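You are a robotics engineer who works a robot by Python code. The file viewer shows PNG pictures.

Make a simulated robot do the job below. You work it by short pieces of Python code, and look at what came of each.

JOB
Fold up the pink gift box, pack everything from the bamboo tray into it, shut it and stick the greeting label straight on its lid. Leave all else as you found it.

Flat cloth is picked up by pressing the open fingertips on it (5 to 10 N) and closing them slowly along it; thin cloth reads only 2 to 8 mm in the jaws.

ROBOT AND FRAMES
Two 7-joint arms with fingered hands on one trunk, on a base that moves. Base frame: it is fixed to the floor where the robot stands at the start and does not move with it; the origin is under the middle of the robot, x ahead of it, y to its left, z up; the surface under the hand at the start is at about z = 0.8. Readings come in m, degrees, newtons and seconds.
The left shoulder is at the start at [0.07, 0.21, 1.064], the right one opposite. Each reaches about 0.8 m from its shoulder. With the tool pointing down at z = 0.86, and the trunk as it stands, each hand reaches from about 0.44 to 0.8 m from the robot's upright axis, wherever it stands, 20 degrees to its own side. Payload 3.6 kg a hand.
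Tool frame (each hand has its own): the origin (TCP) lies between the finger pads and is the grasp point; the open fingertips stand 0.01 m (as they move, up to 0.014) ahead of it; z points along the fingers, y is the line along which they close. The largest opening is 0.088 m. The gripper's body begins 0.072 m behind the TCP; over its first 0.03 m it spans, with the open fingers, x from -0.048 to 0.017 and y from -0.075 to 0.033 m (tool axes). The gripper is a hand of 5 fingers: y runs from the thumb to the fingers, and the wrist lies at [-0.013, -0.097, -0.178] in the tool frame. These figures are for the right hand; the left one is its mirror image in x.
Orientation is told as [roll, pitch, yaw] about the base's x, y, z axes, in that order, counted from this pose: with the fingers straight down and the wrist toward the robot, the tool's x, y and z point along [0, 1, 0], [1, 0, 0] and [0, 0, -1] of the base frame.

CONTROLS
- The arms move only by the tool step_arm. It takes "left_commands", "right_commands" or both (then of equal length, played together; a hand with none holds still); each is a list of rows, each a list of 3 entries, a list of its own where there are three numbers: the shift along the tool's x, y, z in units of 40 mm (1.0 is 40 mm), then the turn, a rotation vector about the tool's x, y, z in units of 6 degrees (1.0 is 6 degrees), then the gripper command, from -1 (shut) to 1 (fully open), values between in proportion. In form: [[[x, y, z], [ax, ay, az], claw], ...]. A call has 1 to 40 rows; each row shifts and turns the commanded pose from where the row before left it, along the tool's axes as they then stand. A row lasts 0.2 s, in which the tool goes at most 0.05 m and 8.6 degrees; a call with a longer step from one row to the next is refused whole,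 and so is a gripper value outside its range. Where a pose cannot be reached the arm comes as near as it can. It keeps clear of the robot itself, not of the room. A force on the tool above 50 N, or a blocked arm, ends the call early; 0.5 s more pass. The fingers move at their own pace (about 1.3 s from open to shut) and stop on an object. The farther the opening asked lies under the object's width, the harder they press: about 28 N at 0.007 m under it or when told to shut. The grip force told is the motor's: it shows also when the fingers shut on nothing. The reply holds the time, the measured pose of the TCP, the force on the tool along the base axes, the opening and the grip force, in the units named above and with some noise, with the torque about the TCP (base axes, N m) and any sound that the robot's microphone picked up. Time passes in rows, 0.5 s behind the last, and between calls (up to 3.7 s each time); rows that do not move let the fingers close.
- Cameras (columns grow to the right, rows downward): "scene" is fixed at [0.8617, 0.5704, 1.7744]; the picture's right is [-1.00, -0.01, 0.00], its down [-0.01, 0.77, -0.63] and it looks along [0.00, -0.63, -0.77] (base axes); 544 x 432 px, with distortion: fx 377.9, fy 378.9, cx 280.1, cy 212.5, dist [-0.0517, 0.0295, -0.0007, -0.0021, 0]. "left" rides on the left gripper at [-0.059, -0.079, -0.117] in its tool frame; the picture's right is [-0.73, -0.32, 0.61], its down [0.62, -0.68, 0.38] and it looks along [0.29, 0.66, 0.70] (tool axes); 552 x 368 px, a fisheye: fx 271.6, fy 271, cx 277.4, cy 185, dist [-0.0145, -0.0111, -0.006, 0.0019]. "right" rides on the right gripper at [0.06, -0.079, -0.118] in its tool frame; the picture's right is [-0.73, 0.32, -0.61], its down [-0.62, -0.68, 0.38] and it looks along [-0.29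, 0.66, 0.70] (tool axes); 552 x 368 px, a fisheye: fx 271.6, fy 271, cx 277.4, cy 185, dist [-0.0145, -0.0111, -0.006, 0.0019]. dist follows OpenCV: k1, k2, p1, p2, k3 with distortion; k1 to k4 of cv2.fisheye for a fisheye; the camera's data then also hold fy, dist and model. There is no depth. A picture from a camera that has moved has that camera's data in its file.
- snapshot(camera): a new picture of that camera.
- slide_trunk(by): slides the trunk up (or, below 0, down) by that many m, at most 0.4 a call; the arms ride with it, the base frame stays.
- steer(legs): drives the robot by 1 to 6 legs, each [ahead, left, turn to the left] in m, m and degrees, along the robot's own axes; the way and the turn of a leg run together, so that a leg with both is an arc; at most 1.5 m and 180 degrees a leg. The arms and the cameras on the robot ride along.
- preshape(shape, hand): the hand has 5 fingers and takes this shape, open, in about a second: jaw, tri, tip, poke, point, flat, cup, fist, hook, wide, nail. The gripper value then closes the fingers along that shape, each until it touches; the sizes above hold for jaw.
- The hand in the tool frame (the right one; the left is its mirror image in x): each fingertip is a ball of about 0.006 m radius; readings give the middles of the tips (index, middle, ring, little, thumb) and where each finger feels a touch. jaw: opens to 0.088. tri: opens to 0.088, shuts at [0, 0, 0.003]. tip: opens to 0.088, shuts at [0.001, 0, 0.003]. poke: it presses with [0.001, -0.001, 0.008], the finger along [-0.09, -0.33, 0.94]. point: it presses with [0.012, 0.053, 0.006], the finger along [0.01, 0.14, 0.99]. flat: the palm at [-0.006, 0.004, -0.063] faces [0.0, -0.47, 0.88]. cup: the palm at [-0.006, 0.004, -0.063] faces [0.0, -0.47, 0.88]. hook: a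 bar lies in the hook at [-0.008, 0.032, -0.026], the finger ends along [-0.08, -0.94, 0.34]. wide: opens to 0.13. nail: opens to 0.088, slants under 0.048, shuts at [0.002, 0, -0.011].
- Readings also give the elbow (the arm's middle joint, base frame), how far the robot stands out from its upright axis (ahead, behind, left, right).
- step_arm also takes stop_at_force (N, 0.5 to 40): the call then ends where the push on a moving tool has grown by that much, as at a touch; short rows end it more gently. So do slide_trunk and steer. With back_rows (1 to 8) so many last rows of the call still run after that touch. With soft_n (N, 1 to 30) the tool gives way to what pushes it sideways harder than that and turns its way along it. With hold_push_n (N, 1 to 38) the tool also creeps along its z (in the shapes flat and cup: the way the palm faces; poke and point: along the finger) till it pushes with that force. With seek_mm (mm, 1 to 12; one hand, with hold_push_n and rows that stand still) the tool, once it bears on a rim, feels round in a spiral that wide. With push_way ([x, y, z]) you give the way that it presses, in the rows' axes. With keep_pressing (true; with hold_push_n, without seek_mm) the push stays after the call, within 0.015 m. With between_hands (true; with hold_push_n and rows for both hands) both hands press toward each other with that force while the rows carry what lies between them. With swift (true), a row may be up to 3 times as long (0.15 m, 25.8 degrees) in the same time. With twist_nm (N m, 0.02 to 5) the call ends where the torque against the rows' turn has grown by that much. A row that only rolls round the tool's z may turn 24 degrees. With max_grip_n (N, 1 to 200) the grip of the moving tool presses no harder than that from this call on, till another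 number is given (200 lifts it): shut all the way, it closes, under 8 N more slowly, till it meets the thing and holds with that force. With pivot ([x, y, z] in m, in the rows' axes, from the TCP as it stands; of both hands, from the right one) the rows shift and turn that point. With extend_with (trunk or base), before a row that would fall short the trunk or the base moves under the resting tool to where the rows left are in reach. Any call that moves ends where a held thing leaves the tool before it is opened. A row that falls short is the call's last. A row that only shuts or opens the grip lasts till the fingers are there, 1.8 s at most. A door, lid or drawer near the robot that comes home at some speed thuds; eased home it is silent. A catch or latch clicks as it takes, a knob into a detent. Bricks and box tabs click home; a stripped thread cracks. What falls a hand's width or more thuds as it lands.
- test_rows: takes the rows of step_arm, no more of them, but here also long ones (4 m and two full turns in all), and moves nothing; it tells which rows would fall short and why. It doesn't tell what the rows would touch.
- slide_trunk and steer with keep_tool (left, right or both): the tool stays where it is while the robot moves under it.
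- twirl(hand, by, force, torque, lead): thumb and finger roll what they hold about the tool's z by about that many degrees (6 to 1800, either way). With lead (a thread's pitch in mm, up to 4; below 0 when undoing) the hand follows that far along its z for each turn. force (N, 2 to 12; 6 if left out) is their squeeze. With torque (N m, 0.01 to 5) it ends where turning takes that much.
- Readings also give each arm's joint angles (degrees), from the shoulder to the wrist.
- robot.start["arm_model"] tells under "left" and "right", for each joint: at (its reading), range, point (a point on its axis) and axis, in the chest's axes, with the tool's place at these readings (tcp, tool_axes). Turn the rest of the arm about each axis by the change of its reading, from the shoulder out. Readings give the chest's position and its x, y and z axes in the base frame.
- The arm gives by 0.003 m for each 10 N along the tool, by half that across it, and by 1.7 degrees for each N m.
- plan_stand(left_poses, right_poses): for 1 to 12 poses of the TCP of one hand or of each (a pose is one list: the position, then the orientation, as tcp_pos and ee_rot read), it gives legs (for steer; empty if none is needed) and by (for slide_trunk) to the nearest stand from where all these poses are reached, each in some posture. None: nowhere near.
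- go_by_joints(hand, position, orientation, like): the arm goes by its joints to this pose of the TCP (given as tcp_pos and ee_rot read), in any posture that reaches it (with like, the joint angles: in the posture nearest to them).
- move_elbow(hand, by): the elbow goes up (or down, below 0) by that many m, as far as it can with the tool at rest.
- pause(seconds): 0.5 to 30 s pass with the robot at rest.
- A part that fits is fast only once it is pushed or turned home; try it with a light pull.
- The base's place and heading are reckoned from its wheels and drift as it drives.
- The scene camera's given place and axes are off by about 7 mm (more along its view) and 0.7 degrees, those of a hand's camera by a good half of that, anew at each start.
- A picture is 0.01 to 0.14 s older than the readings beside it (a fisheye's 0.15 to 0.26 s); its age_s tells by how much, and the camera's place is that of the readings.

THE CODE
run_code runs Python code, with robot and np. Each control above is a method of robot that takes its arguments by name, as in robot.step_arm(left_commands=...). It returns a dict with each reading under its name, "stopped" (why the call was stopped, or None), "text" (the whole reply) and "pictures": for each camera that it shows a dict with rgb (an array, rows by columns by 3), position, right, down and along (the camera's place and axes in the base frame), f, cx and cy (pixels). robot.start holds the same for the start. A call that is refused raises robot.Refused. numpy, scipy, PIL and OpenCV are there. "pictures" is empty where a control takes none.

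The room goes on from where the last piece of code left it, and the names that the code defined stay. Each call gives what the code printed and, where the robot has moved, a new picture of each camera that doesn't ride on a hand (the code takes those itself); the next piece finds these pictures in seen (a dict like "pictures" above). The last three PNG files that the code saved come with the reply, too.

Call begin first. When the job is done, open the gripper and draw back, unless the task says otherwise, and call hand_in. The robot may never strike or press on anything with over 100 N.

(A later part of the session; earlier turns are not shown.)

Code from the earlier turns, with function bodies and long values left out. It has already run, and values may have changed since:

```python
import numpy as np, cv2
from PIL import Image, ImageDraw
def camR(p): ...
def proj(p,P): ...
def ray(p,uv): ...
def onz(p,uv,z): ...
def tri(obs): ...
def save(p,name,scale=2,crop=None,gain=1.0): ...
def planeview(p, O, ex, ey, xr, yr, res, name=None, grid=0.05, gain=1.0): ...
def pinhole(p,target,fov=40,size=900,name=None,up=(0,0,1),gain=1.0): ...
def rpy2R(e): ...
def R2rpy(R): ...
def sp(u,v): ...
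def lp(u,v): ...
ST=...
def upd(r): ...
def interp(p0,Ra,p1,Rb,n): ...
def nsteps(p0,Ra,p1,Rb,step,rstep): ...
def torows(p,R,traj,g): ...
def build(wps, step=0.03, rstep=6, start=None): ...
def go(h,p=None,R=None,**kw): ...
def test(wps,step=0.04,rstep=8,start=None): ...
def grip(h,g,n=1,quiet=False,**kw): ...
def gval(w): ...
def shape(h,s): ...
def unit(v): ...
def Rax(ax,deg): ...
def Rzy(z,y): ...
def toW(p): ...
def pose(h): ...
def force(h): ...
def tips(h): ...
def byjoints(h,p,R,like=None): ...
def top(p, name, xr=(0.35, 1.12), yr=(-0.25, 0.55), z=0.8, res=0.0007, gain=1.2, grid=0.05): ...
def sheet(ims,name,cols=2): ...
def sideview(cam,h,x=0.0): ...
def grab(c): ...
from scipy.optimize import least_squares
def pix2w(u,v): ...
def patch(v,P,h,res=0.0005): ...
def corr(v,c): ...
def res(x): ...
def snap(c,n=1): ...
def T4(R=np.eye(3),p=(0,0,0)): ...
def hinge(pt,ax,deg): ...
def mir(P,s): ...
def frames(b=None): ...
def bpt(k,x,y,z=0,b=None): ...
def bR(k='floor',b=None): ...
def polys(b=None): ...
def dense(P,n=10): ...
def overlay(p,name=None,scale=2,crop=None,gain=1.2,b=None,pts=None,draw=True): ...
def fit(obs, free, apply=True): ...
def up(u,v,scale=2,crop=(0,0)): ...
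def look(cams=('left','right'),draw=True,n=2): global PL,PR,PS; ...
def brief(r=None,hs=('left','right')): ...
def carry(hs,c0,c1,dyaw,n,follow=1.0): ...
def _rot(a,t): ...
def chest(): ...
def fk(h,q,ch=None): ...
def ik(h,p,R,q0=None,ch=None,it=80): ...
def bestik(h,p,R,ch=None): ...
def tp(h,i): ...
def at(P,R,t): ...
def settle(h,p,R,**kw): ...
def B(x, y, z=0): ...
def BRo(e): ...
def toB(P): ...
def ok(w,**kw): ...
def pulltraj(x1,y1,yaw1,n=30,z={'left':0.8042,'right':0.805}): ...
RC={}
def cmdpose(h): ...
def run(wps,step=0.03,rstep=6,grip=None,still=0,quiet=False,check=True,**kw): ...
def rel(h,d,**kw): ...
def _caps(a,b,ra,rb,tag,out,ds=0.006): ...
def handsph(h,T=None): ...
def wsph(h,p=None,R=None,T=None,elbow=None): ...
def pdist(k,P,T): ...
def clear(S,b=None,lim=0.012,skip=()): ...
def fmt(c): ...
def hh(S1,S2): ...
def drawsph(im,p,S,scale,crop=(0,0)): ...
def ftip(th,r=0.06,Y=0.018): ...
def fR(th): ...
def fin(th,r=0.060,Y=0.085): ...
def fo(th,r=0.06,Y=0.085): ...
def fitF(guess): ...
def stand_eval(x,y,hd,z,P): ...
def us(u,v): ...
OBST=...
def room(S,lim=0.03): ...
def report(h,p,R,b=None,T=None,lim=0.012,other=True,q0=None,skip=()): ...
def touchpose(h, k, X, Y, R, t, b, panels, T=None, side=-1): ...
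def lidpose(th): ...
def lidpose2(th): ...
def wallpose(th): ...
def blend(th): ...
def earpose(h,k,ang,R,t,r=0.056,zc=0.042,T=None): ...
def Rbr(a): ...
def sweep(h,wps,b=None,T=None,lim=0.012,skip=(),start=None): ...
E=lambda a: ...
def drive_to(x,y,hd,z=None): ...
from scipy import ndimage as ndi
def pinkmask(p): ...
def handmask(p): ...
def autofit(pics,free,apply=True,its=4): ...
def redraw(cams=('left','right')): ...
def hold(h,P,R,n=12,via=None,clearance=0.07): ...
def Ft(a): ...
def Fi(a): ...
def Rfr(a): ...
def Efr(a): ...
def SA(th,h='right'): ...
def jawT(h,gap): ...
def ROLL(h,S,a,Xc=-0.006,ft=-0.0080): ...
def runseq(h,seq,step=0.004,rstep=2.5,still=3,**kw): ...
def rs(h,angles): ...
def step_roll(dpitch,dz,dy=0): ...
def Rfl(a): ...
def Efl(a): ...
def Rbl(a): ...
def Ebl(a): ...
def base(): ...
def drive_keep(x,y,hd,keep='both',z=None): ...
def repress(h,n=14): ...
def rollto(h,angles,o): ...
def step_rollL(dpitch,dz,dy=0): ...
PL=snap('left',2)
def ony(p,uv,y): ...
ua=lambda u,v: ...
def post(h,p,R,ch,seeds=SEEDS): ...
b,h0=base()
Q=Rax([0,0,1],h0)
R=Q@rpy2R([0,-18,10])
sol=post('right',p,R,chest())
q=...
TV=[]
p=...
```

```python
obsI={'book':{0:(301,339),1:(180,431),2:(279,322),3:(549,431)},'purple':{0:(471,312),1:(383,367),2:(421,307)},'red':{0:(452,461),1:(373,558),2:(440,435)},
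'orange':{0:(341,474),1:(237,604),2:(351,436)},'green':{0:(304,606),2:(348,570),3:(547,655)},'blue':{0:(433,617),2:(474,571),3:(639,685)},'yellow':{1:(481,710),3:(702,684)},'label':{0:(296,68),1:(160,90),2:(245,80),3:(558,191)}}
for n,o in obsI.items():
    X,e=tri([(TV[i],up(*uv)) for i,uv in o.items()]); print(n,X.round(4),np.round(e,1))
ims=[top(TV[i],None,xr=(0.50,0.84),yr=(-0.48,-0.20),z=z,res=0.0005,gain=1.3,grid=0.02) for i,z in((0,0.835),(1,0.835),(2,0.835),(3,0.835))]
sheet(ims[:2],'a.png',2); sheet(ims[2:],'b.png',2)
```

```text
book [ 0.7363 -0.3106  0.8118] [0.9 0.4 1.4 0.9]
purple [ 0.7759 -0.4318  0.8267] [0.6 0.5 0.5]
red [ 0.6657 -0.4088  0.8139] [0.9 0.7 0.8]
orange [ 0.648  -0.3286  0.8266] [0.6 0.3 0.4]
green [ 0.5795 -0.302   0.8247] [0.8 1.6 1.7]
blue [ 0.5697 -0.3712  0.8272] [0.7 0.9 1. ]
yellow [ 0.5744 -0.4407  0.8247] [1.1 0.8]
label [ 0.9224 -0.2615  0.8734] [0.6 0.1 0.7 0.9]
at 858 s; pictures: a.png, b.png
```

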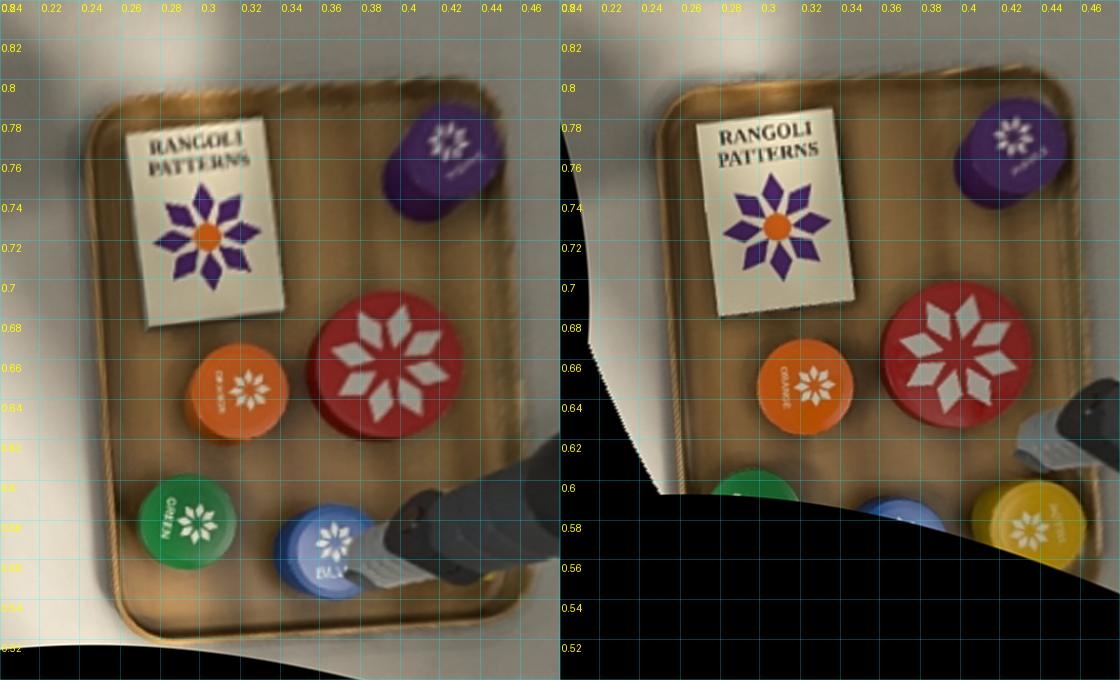

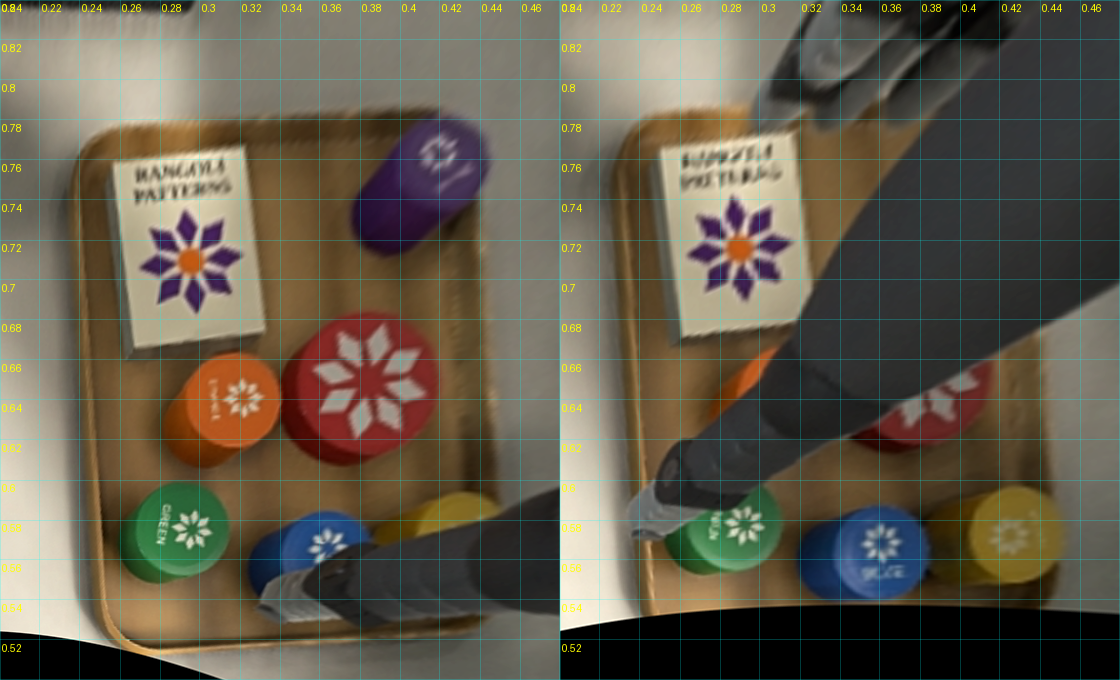

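```python
from scipy.spatial import ConvexHull
HUE={'purple':(275,25),'red':(357,9),'orange':(20,7),'green':(145,30),'blue':(220,25),'yellow':(46,6)}
def cmask(p,n,c):
    a=cv2.GaussianBlur(p['rgb'].astype(np.float32)/255,(0,0),0.5); hsv=cv2.cvtColor(a,cv2.COLOR_RGB2HSV); h0,dh=HUE[n]
    m=(np.abs((hsv[...,0]-h0+180)%360-180)<dh)&(hsv[...,1]>({'orange':0.72,'yellow':0.7,'red':0.55}.get(n,0.3)))
    m=ndi.binary_fill_holes(cv2.morphologyEx(m.astype(np.uint8),cv2.MORPH_CLOSE,np.ones((3,3))))
    m=cv2.morphologyEx(m.astype(np.uint8),cv2.MORPH_OPEN,np.ones((3,3)))
    lab,k=ndi.label(m); uv=np.round(proj(p,np.array(c))).astype(int).ravel()
    if not(0<=uv[0]<m.shape[1] and 0<=uv[1]<m.shape[0]): return None
    l=lab[uv[1],uv[0]]; return None if l==0 else lab==l
def cylpts(x,y,r,z0,z1,n=48):
    t=np.linspace(0,2*np.pi,n,endpoint=False); c=np.c_[x+r*np.cos(t),y+r*np.sin(t)]
    return np.r_[np.c_[c,np.full(n,z0)],np.c_[c,np.full(n,z1)]]
def cylfit(n,views,x0,fixz0=None):
    E=[]
    for p in views:
        m=cmask(p,n,[x0[0],x0[1],x0[4]])
        if m is None: continue
        hm=handmask_fixed(p)
        cs=cv2.findContours(m.astype(np.uint8),cv2.RETR_EXTERNAL,cv2.CHAIN_APPROX_NONE)[0]; c=max(cs,key=len)[:,0].astype(float)
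        k=~hm[c[:,1].astype(int),c[:,0].astype(int)]
        if k.sum()>20: E.append((p,c[k]))
    def r(x):
        o=[]
        if fixz0 is not None: x=x.copy(); pen=(x[3]-fixz0)*1e4
        for p,c in E:
            uv=proj(p,cylpts(*x)); H=ConvexHull(uv).equations; o.append((c@H[:,:2].T+H[:,2]).max(1)+0.5)
        return np.r_[np.concatenate(o),0 if fixz0 is None else pen]
    s=least_squares(r,x0,x_scale=0.001,loss='cauchy',f_scale=1.0); print(n,s.x.round(4),len(E),'med',np.median(np.abs(s.fun)).round(2)); return s.x
def handmask_fixed(p):
    if 'hm' in p: return p['hm']
    m=np.zeros(p['rgb'].shape[:2],bool); m[:3]=m[-3:]=True; return m
hm=handmask(TV[3])
for v in TV: v['hm']=hm
IT={}
for n,x0 in dict(purple=(0.769,-0.434,0.025,0.805,0.828),red=(0.666,-0.409,0.04,0.805,0.816),orange=(0.648,-0.323,0.025,0.805,0.828),green=(0.581,-0.297,0.025,0.805,0.828),blue=(0.564,-0.371,0.025,0.805,0.828),yellow=(0.577,-0.445,0.025,0.805,0.828)).items():
    IT[n]=cylfit(n,TV,np.array(x0))
def drawitems(p,name=None,scale=2,crop=None,items=None):
    im=overlay(p,None,scale,crop); d=ImageDraw.Draw(im,'RGBA'); o=np.array(crop[:2]) if crop else np.zeros(2)
    for n,x in (items or IT).items():
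        P=cylpts(*x); uv=(proj(p,P)-o+.5)*scale-.5
        for ring in(uv[:48],uv[48:]):
            if ring.min()>-500: d.line([tuple(q) for q in np.r_[ring,ring[:1]]],fill=(255,255,255,160))
    if name: im.save(name)
    return im
drawitems(TV[2],'a.png',4,(70,100,320,368)); drawitems(TV[3],'b.png',2)
```

```text
purple [ 0.778  -0.4388  0.024   0.8001  0.819 ] 2 med 0.44
red [ 0.6671 -0.41    0.039   0.8058  0.8108] 3 med 0.5
orange [ 0.6482 -0.324   0.0251  0.8067  0.8257] 3 med 0.7
green [ 0.5796 -0.2959  0.0238  0.8204  0.8267] 2 med 0.56
blue [ 0.5609 -0.3485  0.0205  0.826   0.8475] 1 med 0.21
yellow [ 0.5727 -0.4481  0.0225  0.7925  0.8246] 1 med 0.26
at 858 s; pictures: a.png, b.png
```

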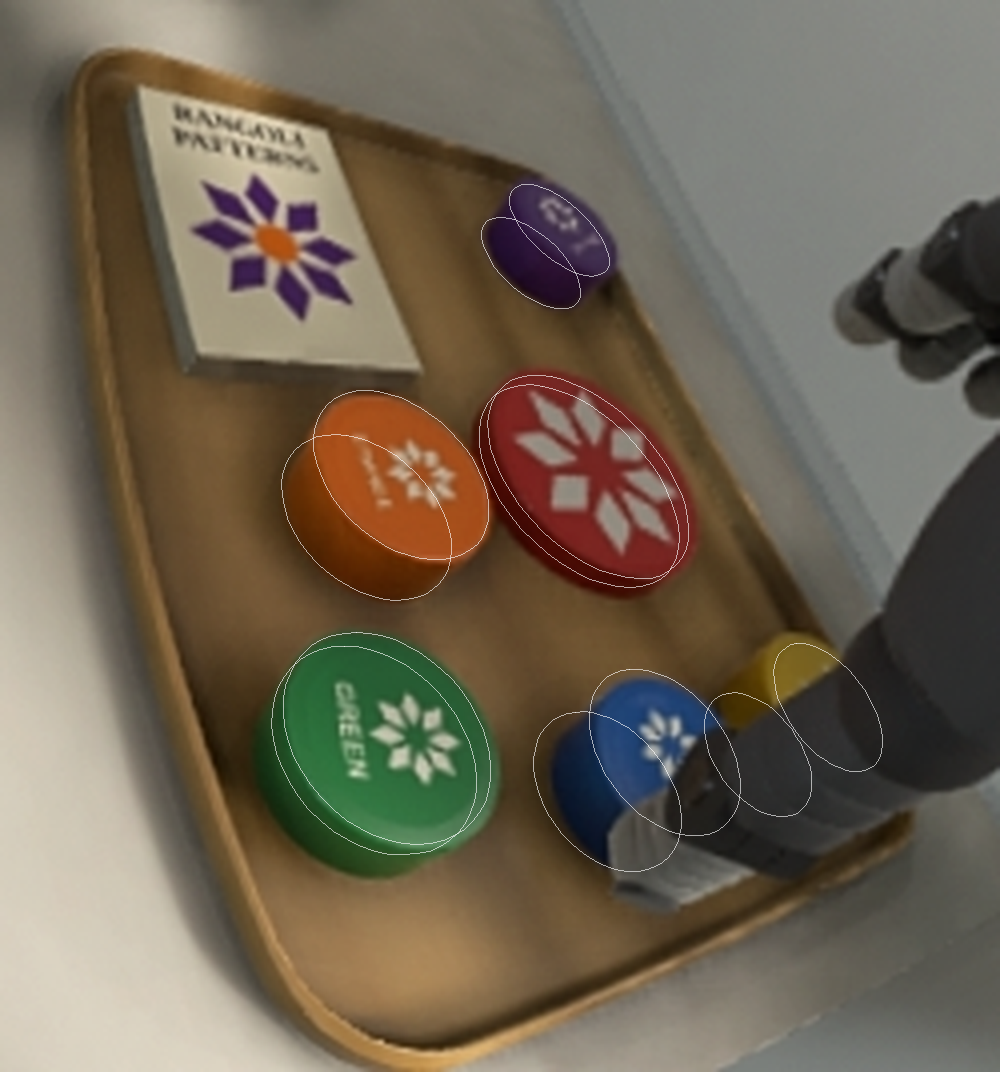

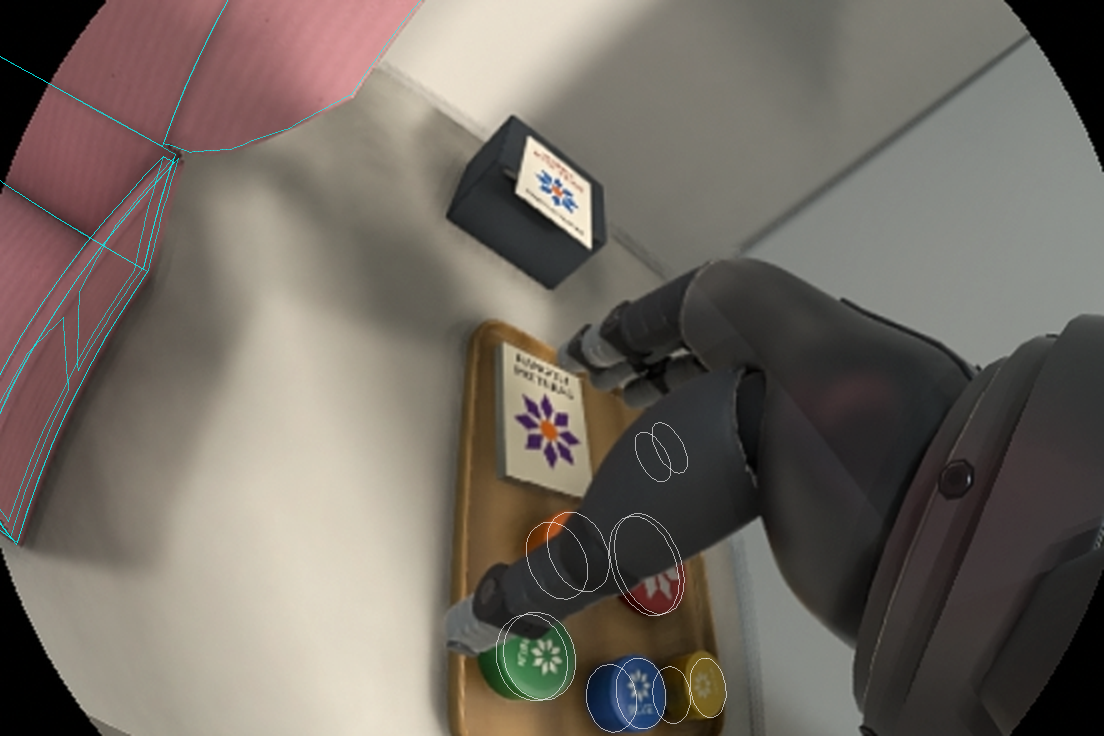

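```python
IT={'purple':np.array([0.770,-0.434,0.025,0.803,0.8265]),'red':np.array([0.666,-0.409,0.040,0.803,0.814]),'orange':np.array([0.648,-0.3235,0.025,0.803,0.826]),
'green':np.array([0.5805,-0.2965,0.025,0.803,0.826]),'blue':np.array([0.5645,-0.371,0.025,0.803,0.8265]),'yellow':np.array([0.576,-0.4455,0.025,0.803,0.826])}
def topd(p,z,names,xr=(0.50,0.84),yr=(-0.50,-0.22),res=0.0005):
    im=top(p,None,xr=xr,yr=yr,z=z,res=res,gain=1.3,grid=0.02); d=ImageDraw.Draw(im,'RGBA')
    for n in names:
        x,y,r=IT[n][:3]; u=(-y+yr[1])/res; v=(xr[1]-x)/res; q=r/res; d.ellipse([u-q,v-q,u+q,v+q],outline=(255,255,255,220))
    return im
J=['purple','orange','green','blue','yellow']
sheet([topd(TV[0],0.826,J),topd(TV[1],0.826,J)],'a.png'); sheet([topd(TV[2],0.826,J),topd(TV[3],0.826,J)],'b.png')
sheet([topd(TV[0],0.813,['red']),topd(TV[1],0.813,['red'])],'c.png')
```

```text
at 858 s; pictures: a.png, b.png, c.png
```

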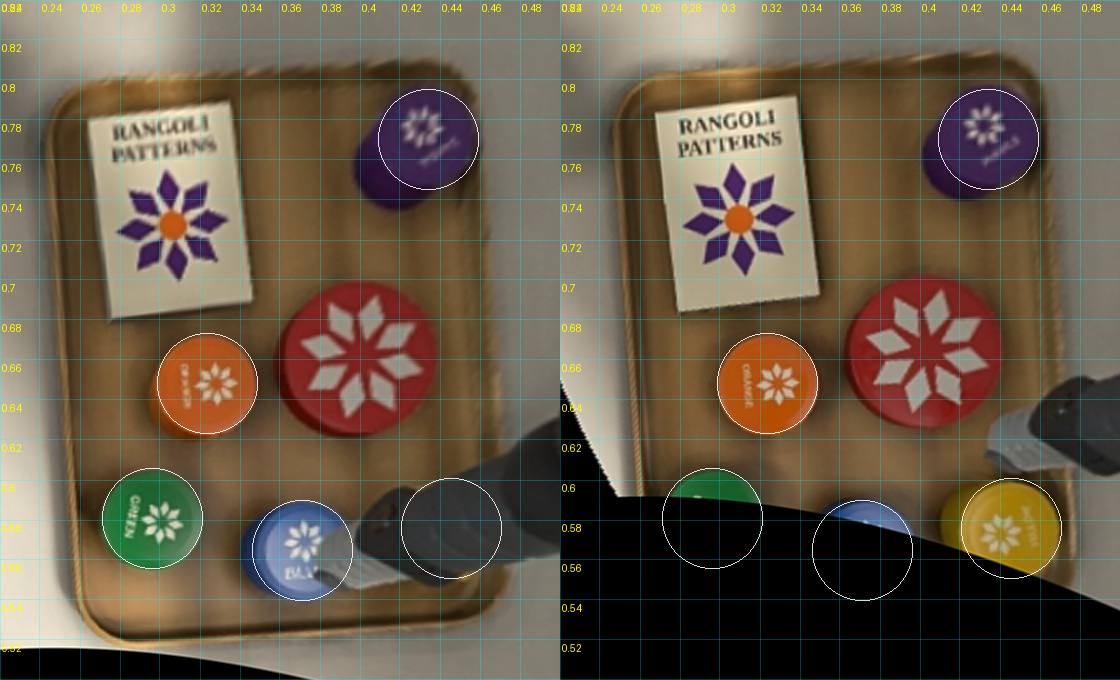

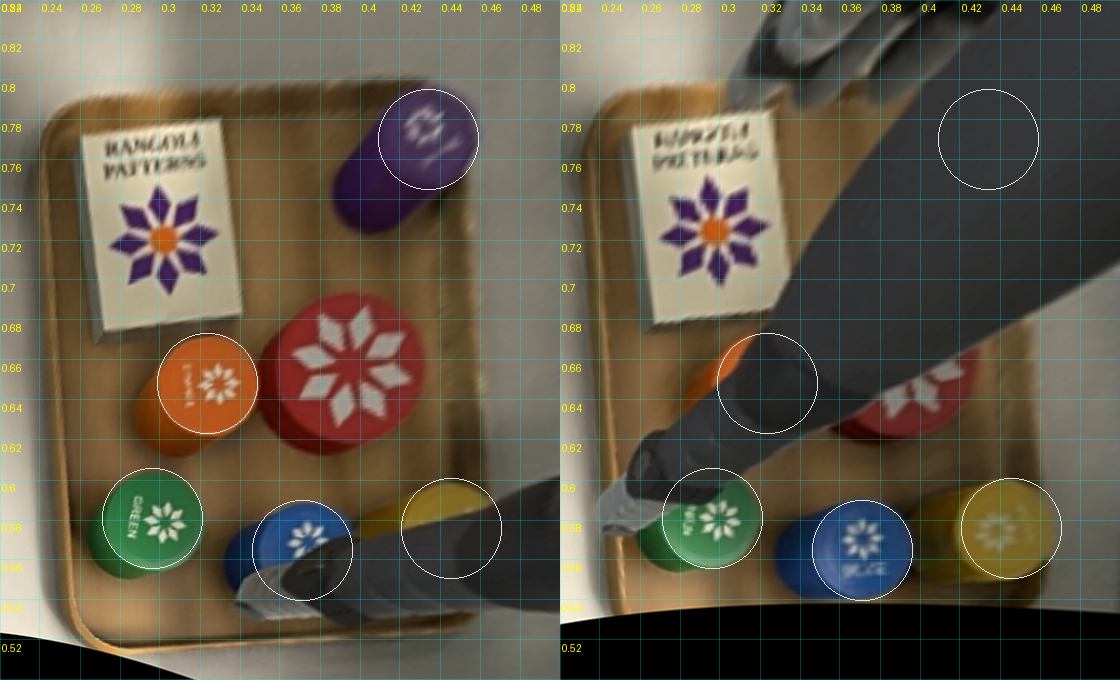

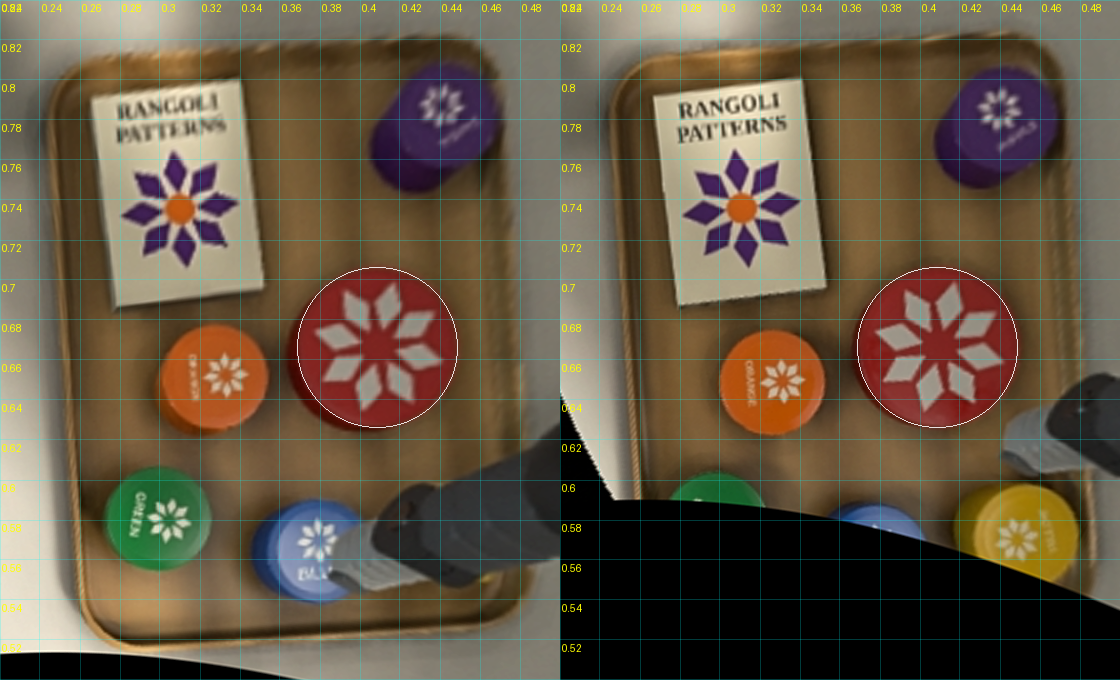

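```python
def tipsavg(h,g,n=4,k=3):
    grip(h,g,6,quiet=True); T=[]
    for i in range(k): grip(h,g,1,quiet=True); T.append(np.array(ST[h+'_fingertips']))
    return np.mean(T,0),ST[h+'_finger_gap']
TRI={}
shape('right','tri')
for wd in(0.088,0.066,0.05):
    T,g=tipsavg('right',gval(wd),k=2); TRI[wd]=T; print(wd,g,T.round(4).tolist())
shape('right','jaw'); JW={}
for wd in(0.088,0.078,0.066,0.05):
    T,g=tipsavg('right',gval(wd),k=2); JW[wd]=T; print(wd,g,T.round(4).tolist())
# tray rim
for o in ({0:(204,400),2:(191,390)},):
    pass
im=top(TV[1],None,xr=(0.50,0.84),yr=(-0.50,-0.22),z=0.818,res=0.0005,gain=1.5,grid=0.02); im2=top(TV[2],None,xr=(0.50,0.84),yr=(-0.50,-0.22),z=0.818,res=0.0005,gain=1.5,grid=0.02)
sheet([im,im2],'a.png')
```

```text
0.088 0.0871 [[0.0072, 0.0487, 0.0034], [-0.0062, 0.0502, 0.003], [-0.0211, -0.0057, -0.0473], [-0.0304, -0.0075, -0.0506], [0.0, -0.0497, 0.0013]]
0.066 0.0673 [[0.0072, 0.0387, 0.0044], [-0.0074, 0.0393, 0.0032], [-0.0211, -0.0055, -0.0457], [-0.0294, -0.0066, -0.0518], [0.0002, -0.039, 0.0026]]
0.05 0.0501 [[0.0069, 0.0305, 0.0031], [-0.0069, 0.0303, 0.0026], [-0.0211, -0.0055, -0.0457], [-0.0311, -0.0066, -0.0512], [-0.0003, -0.0322, 0.003]]
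0.088 0.0864 [[0.0046, 0.0458, 0.0032], [-0.0093, 0.0498, 0.0032], [-0.0236, 0.0491, 0.0001], [-0.036, 0.045, -0.0158], [-0.0003, -0.0502, 0.0012]]
0.078 0.0773 [[0.0052, 0.0402, 0.0059], [-0.0083, 0.0449, 0.003], [-0.0231, 0.0441, -0.0003], [-0.0348, 0.0421, -0.0133], [0.0, -0.0455, 0.0015]]
0.066 0.0663 [[0.005, 0.0387, 0.0032], [-0.0097, 0.039, 0.0026], [-0.0232, 0.041, -0.0001], [-0.0356, 0.0397, -0.0116], [-0.0002, -0.0396, 0.0013]]
0.05 0.0492 [[0.0045, 0.031, 0.0023], [-0.0092, 0.031, 0.0024], [-0.0231, 0.0324, -0.0004], [-0.0353, 0.0332, -0.0106], [-0.0008, -0.0313, 0.003]]
at 878 s; pictures: scene, a.png
```

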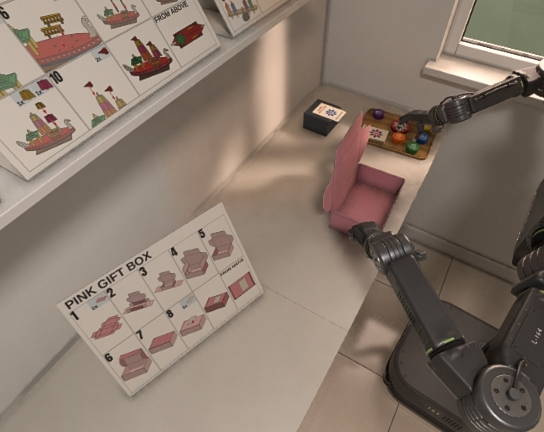

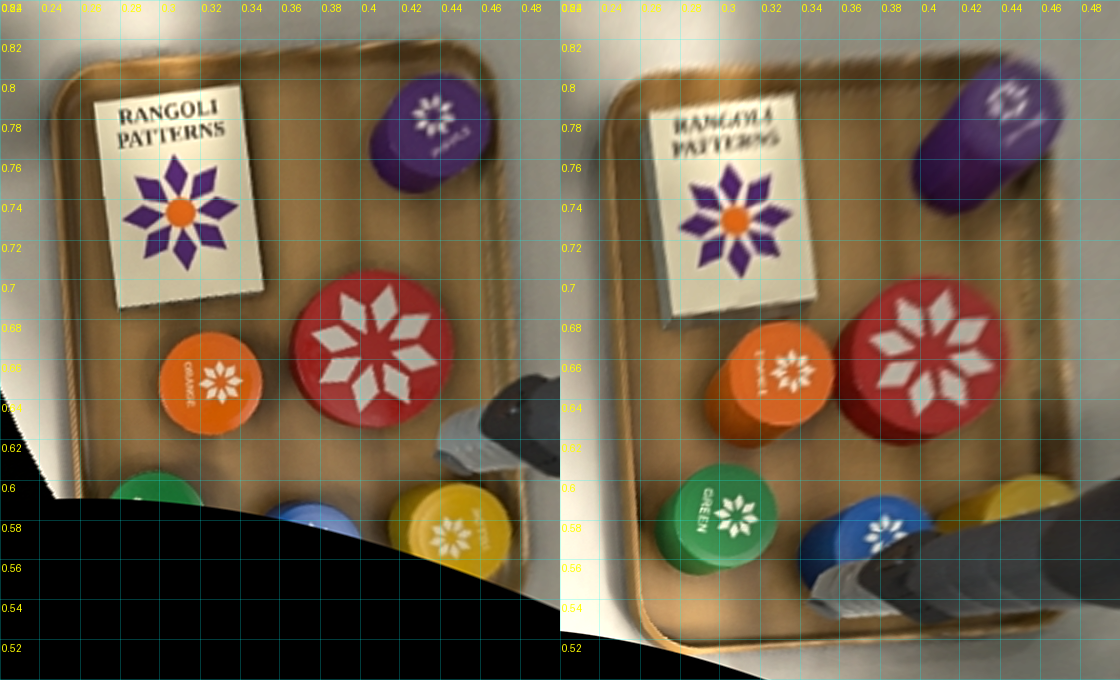

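```python
TRAY=dict(c=np.array([0.668,-0.366]),yaw=3.5,hl=0.1475,hw=0.113)
BOOK=dict(c=np.array([0.744,-0.310]),yaw=6.5,hl=0.0525,hw=0.0373)
def rectd(P,r,rad=0.0):
    L=np.abs((P[:,:2]-r['c'])@Rax([0,0,1],r['yaw'])[:2,:2])-[r['hl']-rad,r['hw']-rad]
    return np.linalg.norm(np.maximum(L,0),axis=1)+np.minimum(L.max(1),0)-rad
def tipclear(c,yaw,T,present,book=True):
    R=rpy2R([0,0,yaw]); P=np.r_[c[:2],0]+T[T[:,2]>-0.02]@R.T; o={'rim':(-rectd(P,TRAY,0.025)-0.008-0.006).min()}
    if book: o['book']=(rectd(P,BOOK)-0.006).min()
    for n in present: o[n]=(np.linalg.norm(P[:,:2]-IT[n][:2],axis=1)-IT[n][2]-0.006).min()
    k=min(o,key=o.get); return k,round(o[k]*1000)
left_=['green','orange','blue','yellow','purple','red']
for n in left_[:5]:
    pres=left_[left_.index(n)+1:]
    print(n,[(y,)+tipclear(IT[n],y,TRI[0.066],pres) for y in range(-60,61,15)])
```

```text
green [(-60, 'rim', -11), (-45, 'rim', -5), (-30, 'orange', 2), (-15, 'orange', 2), (0, 'orange', 3), (15, 'rim', 10), (30, 'rim', 1), (45, 'rim', -7), (60, 'rim', -12)]
orange [(-60, 'red', 2), (-45, 'red', 7), (-30, 'book', 3), (-15, 'book', 0), (0, 'book', -1), (15, 'book', -2), (30, 'book', -1), (45, 'book', 3), (60, 'book', 9)]
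blue [(-60, 'yellow', 6), (-45, 'rim', 4), (-30, 'rim', -3), (-15, 'rim', -7), (0, 'rim', -9), (15, 'rim', -8), (30, 'rim', -5), (45, 'rim', 1), (60, 'rim', 8)]
yellow [(-60, 'rim', -13), (-45, 'rim', -9), (-30, 'rim', -3), (-15, 'rim', 0), (0, 'rim', -2), (15, 'rim', -1), (30, 'rim', 1), (45, 'rim', -1), (60, 'rim', -7)]
purple [(-60, 'rim', -14), (-45, 'rim', -9), (-30, 'rim', -3), (-15, 'rim', -3), (0, 'rim', -3), (15, 'rim', -4), (30, 'rim', -3), (45, 'rim', -1), (60, 'rim', -8)]
at 878 s; pictures: none, as the robot has not moved
```

```python
OBST.pop('tray',None)
OBST['holder']=((0.86,-0.33,0.8),(1.02,-0.19,0.885))
shape('right','tri'); grip('right',gval(0.064),1,quiet=True,max_grip_n=12)
def approach(n,yaw,z=0.823,pitch=0,hi=0.93):
    R=rpy2R([0,pitch,yaw]); c=np.r_[IT[n][:2],z]
    w=[(np.r_[c[:2],hi],R),(c+[0,0,0.022],R)]
    sweep('right',w,T=TRI[0.066])
    run({'right':w},step=0.02,still=2,quiet=True)
    return go('right',c,R,step=0.004,still=2,stop_at_force=3)
r=approach('green',12)
PR=snap('right',2); drawitems(PR,'r.png')
```

```text
sweep ik 25 |  | camera-index:437
  R [ 0.581  -0.2962  0.8216] [-0.1  0.  11.9] F [-1.1  0.1 -0.3] gap 0.0629 gf 0.2 elb [ 0.24 -0.38  1.14]
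  * right_mean force: [0.08, 0.43, -0.28]
at 885 s; pictures: scene, r.png
```

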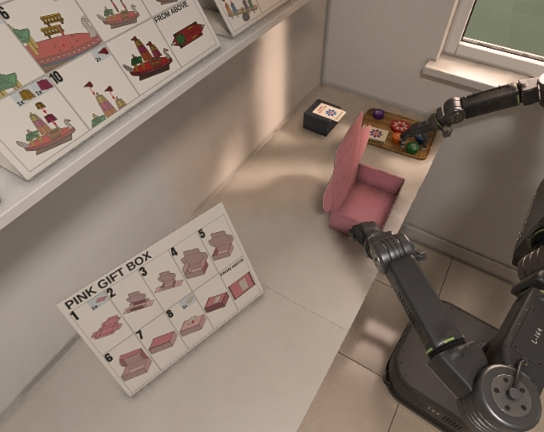

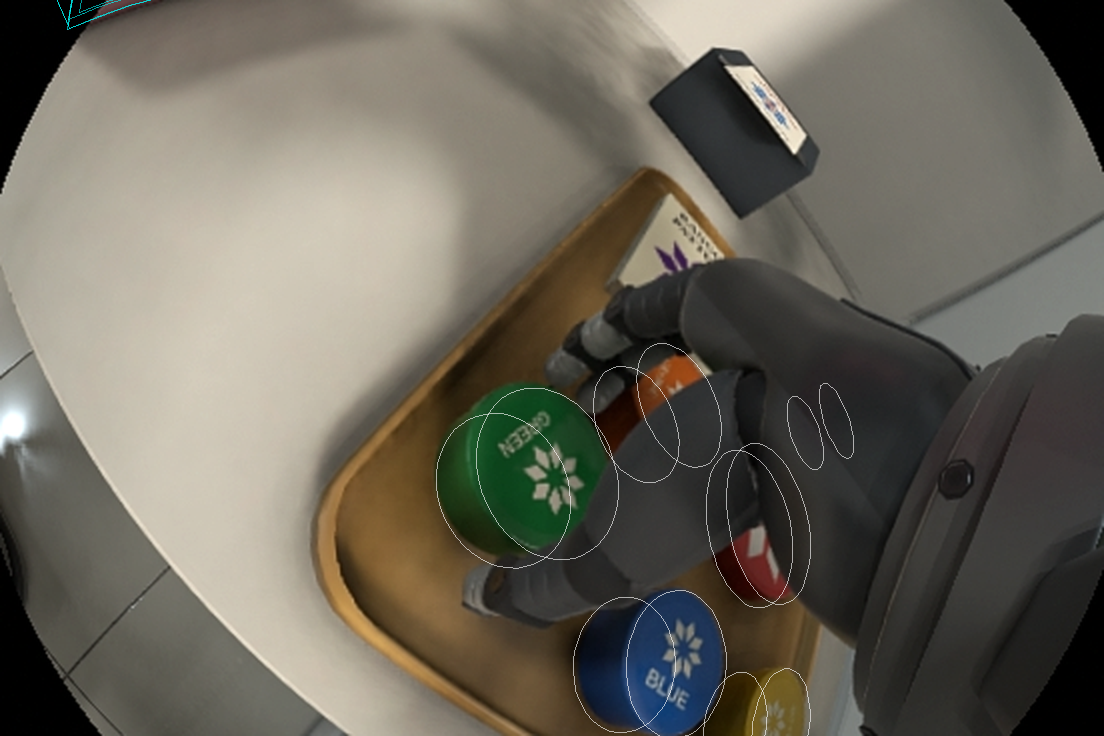

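```python
def takeup(dz=0.11,n=12):
    r=grip('right',-1,5,max_grip_n=n); p,R=pose('right')
    r=run({'right':[(p+[0,0,0.02],R)]},step=0.006,quiet=True)
    r=run({'right':[(p+[0,0,dz],R)]},step=0.015,still=4); return r
def overbox(X,Y,yaw=15,pitch=0,hi=0.94,T=None):
    R=BRo([0,pitch,yaw]); P=B(X,Y,0); p0,R0_=pose('right')
    w=[(np.array([min(p0[0],0.62),-0.2,hi]),interp(p0,R0_,P,R,2)[0][1]),(np.r_[P[:2],hi],R)]
    sweep('right',w+[(B(X,Y,0.022),R)],T=T,skip=('floor',))
    return run({'right':w},step=0.02,still=2)
takeup()
overbox(-0.028,0.035)
look(); autofit([PL,PR],['x','y','yaw'],its=3); redraw()
```

```text
R [ 0.581  -0.2962  0.8215] [-0.1  0.  11.9] F [0.  0.7 0.4] gap 0.0422 gf 11.5 elb [ 0.24 -0.38  1.14]
  * right_mean force: [-0.15, 0.0, -0.16]
  * right_touch: [[0.0074, 0.024, 0.0031], [-0.0065, 0.0228, 0.0019], -, -, [-0.0002, -0.0247, 0.0024]]
  R [ 0.5834 -0.2953  0.9321] [-0.1  0.  11.9] F [-1.4 -0.4 -0.4] gap 0.0422 gf 11.7 elb [ 0.2  -0.39  1.16]
  * right_mean force: [-0.06, -0.02, -0.37]
  * right_touch: [[0.0066, 0.0246, 0.0033], [-0.0072, 0.0225, 0.0024], -, -, [-0.0001, -0.0246, 0.0016]]
sweep ik 18 | F/thumb:-2 | camera-index:165
  R [0.5914 0.1131 0.9395] [-0.1  0.  17.2] F [ 0.  -0.1 -0.7] gap 0.0419 gf 12.0 elb [ 0.42 -0.2   1.19]
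  * right_mean force: [0.68, 0.47, -0.24]
  * right_touch: [[0.007, 0.0239, 0.0032], [-0.0081, 0.0231, 0.0024], -, -, [0.0002, -0.0245, 0.0022]]
{'x': 0.6203, 'y': 0.0804, 'yaw': 1.4} n [207, 138] med 0.95
at 895 s; pictures: scene, s.png, l.png, r.png
```

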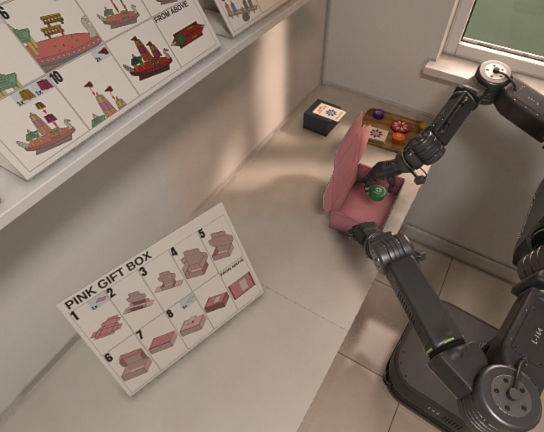

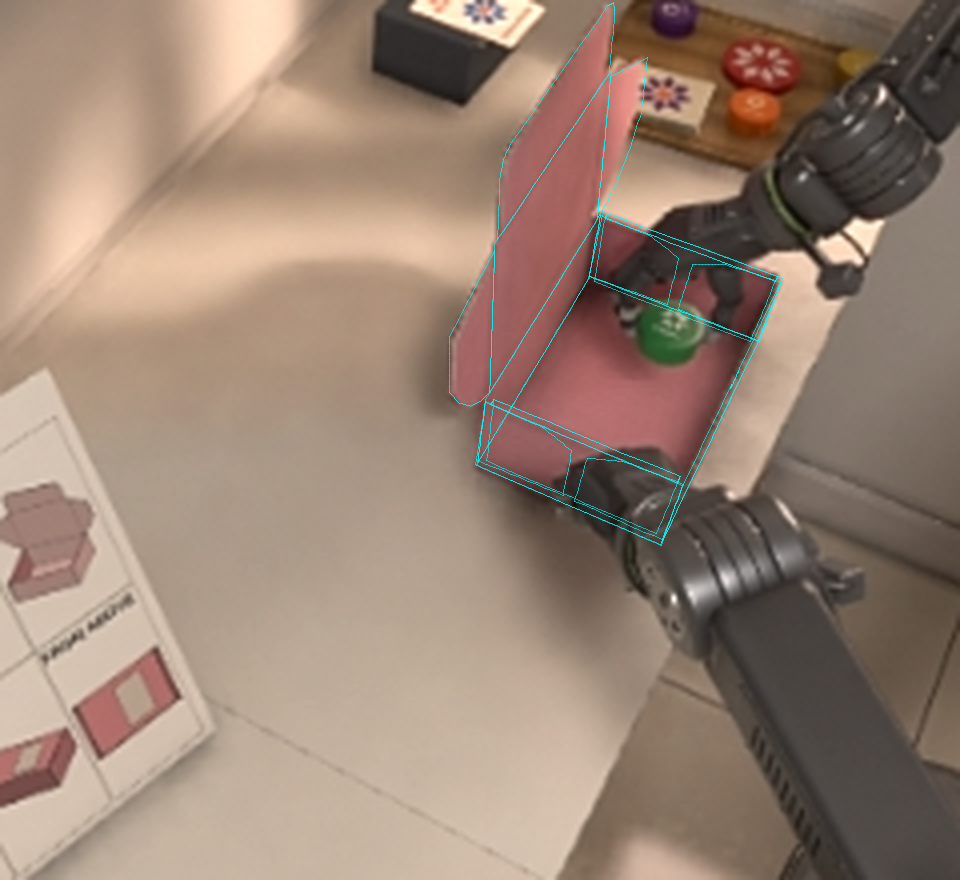

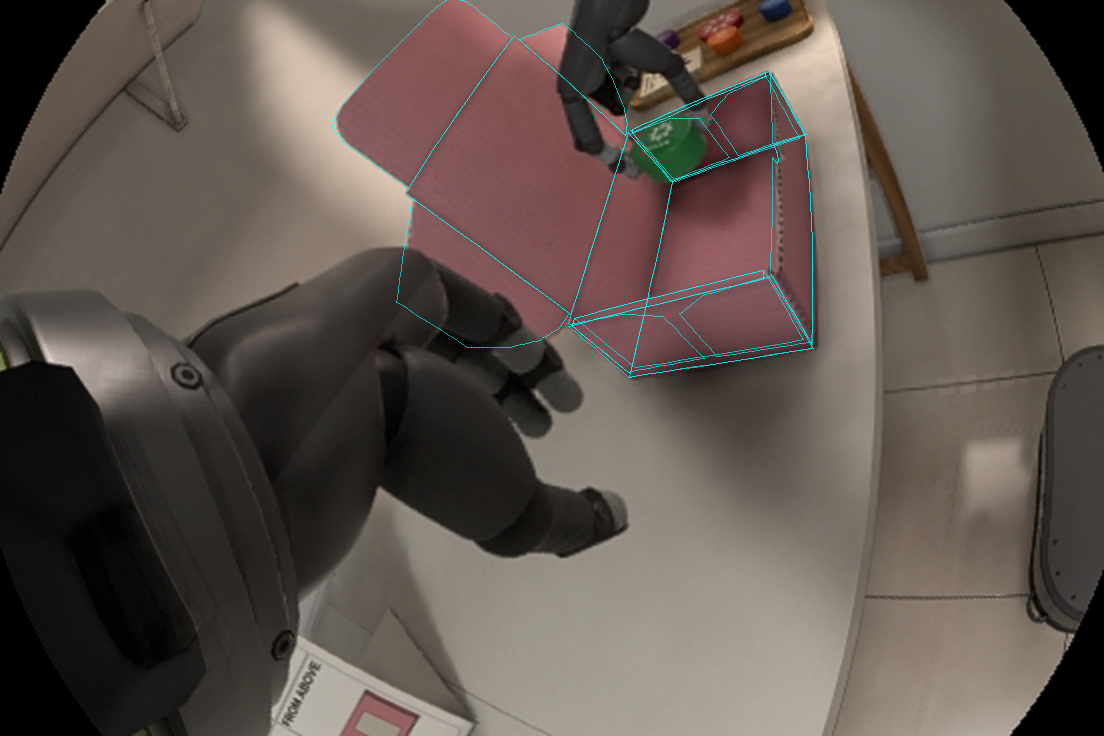

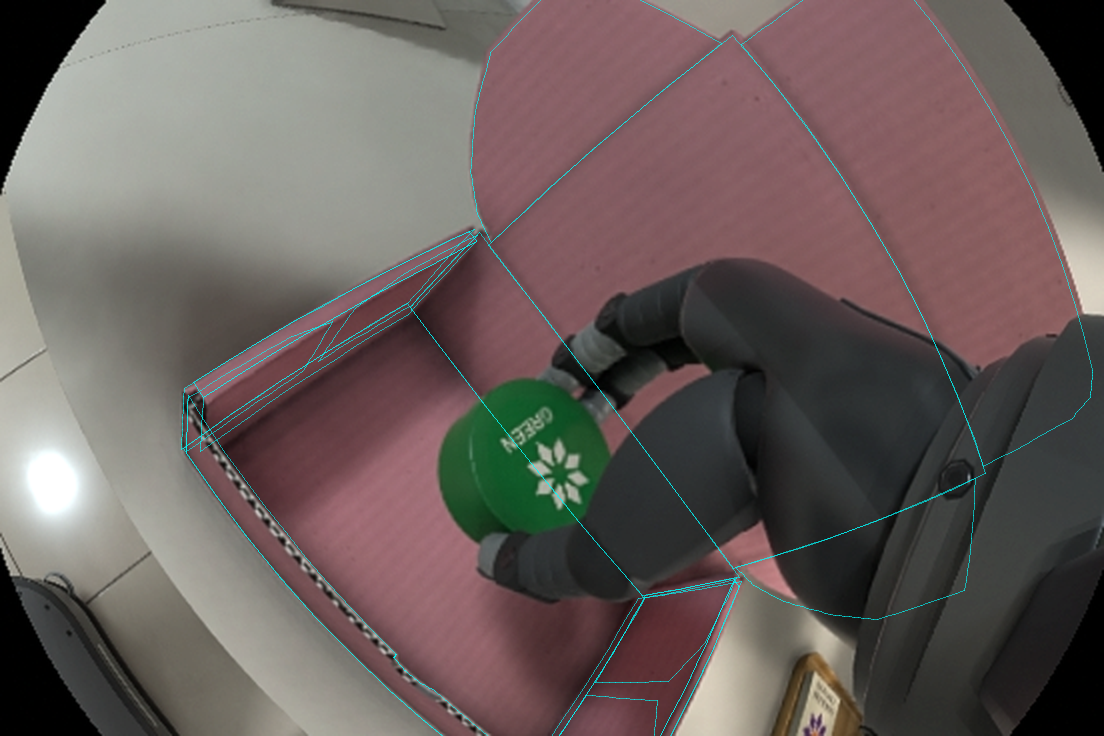

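```python
autofit([PL,PR],['x','y','yaw','F','B','lid'],its=3)
TO=(TRI[0.066]+TRI[0.05])/2
for X,Y in((-0.024,0.036),(-0.024,-0.036),(0.028,0.07),(0.028,0),(0.028,-0.07)):
    for yaw in(0,15,35,50):
        print(X,Y,yaw,end=' '); report('right',B(X,Y,0.02),BRo([0,0,yaw]),T=TO,skip=('floor',),other=False,lim=0.01)
```

```text
{'x': 0.6207, 'y': 0.0805, 'yaw': 1.6, 'F': 87.2, 'B': 85.5, 'lid': 1.6} n [215, 138] med 0.85
-0.024 0.036 0 ik  14 | F/thumb:2 | 
-0.024 0.036 15 ik  20 | F/thumb:3 | 
-0.024 0.036 35 ik  32 | F/thumb:9 | 
-0.024 0.036 50 ik  40 |  | 
-0.024 -0.036 0 ik  15 | F/thumb:2 | 
-0.024 -0.036 15 ik  24 | F/thumb:3 | 
-0.024 -0.036 35 ik  37 | F/thumb:9 | 
-0.024 -0.036 50 ik  43 |  | 
0.028 0.07 0 ik  17 | B/middle:1 B/index:5 | 
0.028 0.07 15 ik  24 | B/middle:1 B/index:8 | 
0.028 0.07 35 ik  35 | B/middle:5 Il/index:10 lid/palm:10 | 
0.028 0.07 50 ik  38 | Il/index:3 lid/palm:6 Bl/index:7 B/palm:7 Il/middle:8 B/little:9 Sl/index:10 | 
0.028 0 0 ik  18 | B/middle:1 B/index:5 | 
0.028 0 15 ik  27 | B/middle:1 B/index:8 | 
0.028 0 35 ik  38 | B/middle:5 lid/palm:10 | 
0.028 0 50 ik  43 | lid/palm:6 B/palm:7 B/little:9 | 
0.028 -0.07 0 ik  21 | Tr/palm:-0 Ir/palm:-0 Tr/little:1 Ir/little:1 B/middle:1 Br/palm:4 Br/little:5 B/index:5 Sr/palm:5 Sr/little:8 | 
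0.028 -0.07 15 ik  31 | B/middle:1 Tr/palm:4 Ir/palm:4 Tr/little:7 Ir/little:7 B/index:8 Br/palm:8 | 
0.028 -0.07 35 ik  42 | B/middle:5 lid/palm:10 | 
0.028 -0.07 50 ik  44 | Ir/thumb:2 lid/palm:6 Fr/thumb:6 Tr/thumb:7 B/palm:7 Sr/thumb:8 Br/thumb:9 B/little:9 |
at 895 s; pictures: none, as the robot has not moved
```

```python
PLACED={}
def setdown(n,X,Y,yaw,zexp=0.02,openw=0.056,hi=0.94,lead=0.014):
    R=BRo([0,0,yaw]); 
    run({'right':[(np.r_[B(X,Y)[:2],hi],R),(B(X,Y,zexp+lead),R)]},step=0.015,still=2,quiet=True)
    r=go('right',B(X,Y,zexp-0.012),R,step=0.0025,stop_at_force=1.5)
    p=pose('right')[0]; print('touch z',p[2].round(4),toB(p))
    r=grip('right',gval(openw),5); PLACED[n]=toB(p)
    return r
def liftout(hi=0.94):
    p,R=pose('right'); run({'right':[(p+[0,0,0.025],R)]},step=0.006,quiet=True)
    return run({'right':[(np.r_[p[:2],hi],R)]},step=0.02,still=2,quiet=True)
setdown('green',-0.023,0.037,35)
liftout()
PR=snap('right',2); drawitems(PR,'r.png',items={'g':np.r_[B(-0.023,0.037)[:2],0.025,0.803,0.825]})
```

```text
R [0.597  0.1178 0.8211] [-0.1  0.1 36.5] F [-0.  -0.1 -0.4] gap 0.0416 gf 12.1 elb [ 0.42 -0.2   1.12]
  * right_touch: [[0.007, 0.0233, 0.0033], [-0.0074, 0.0234, 0.0022], -, -, [-0.0001, -0.0245, 0.0021]]
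  STOPPED: stopped in row 8 (right hand): the force on the tool changed by as much as was asked; the commanded pose now lies on the row's line, as far along as t
touch z 0.8211 [-0.0227  0.0379  0.0211]
  R [0.597  0.1176 0.8212] [-0.2  0.1 36.5] F [ 0.5 -1.2  0.2] gap 0.0571 gf 0.1 elb [ 0.42 -0.2   1.12]
  * right_mean force: [0.0, -0.14, -0.08]
at 906 s; pictures: scene, r.png
```

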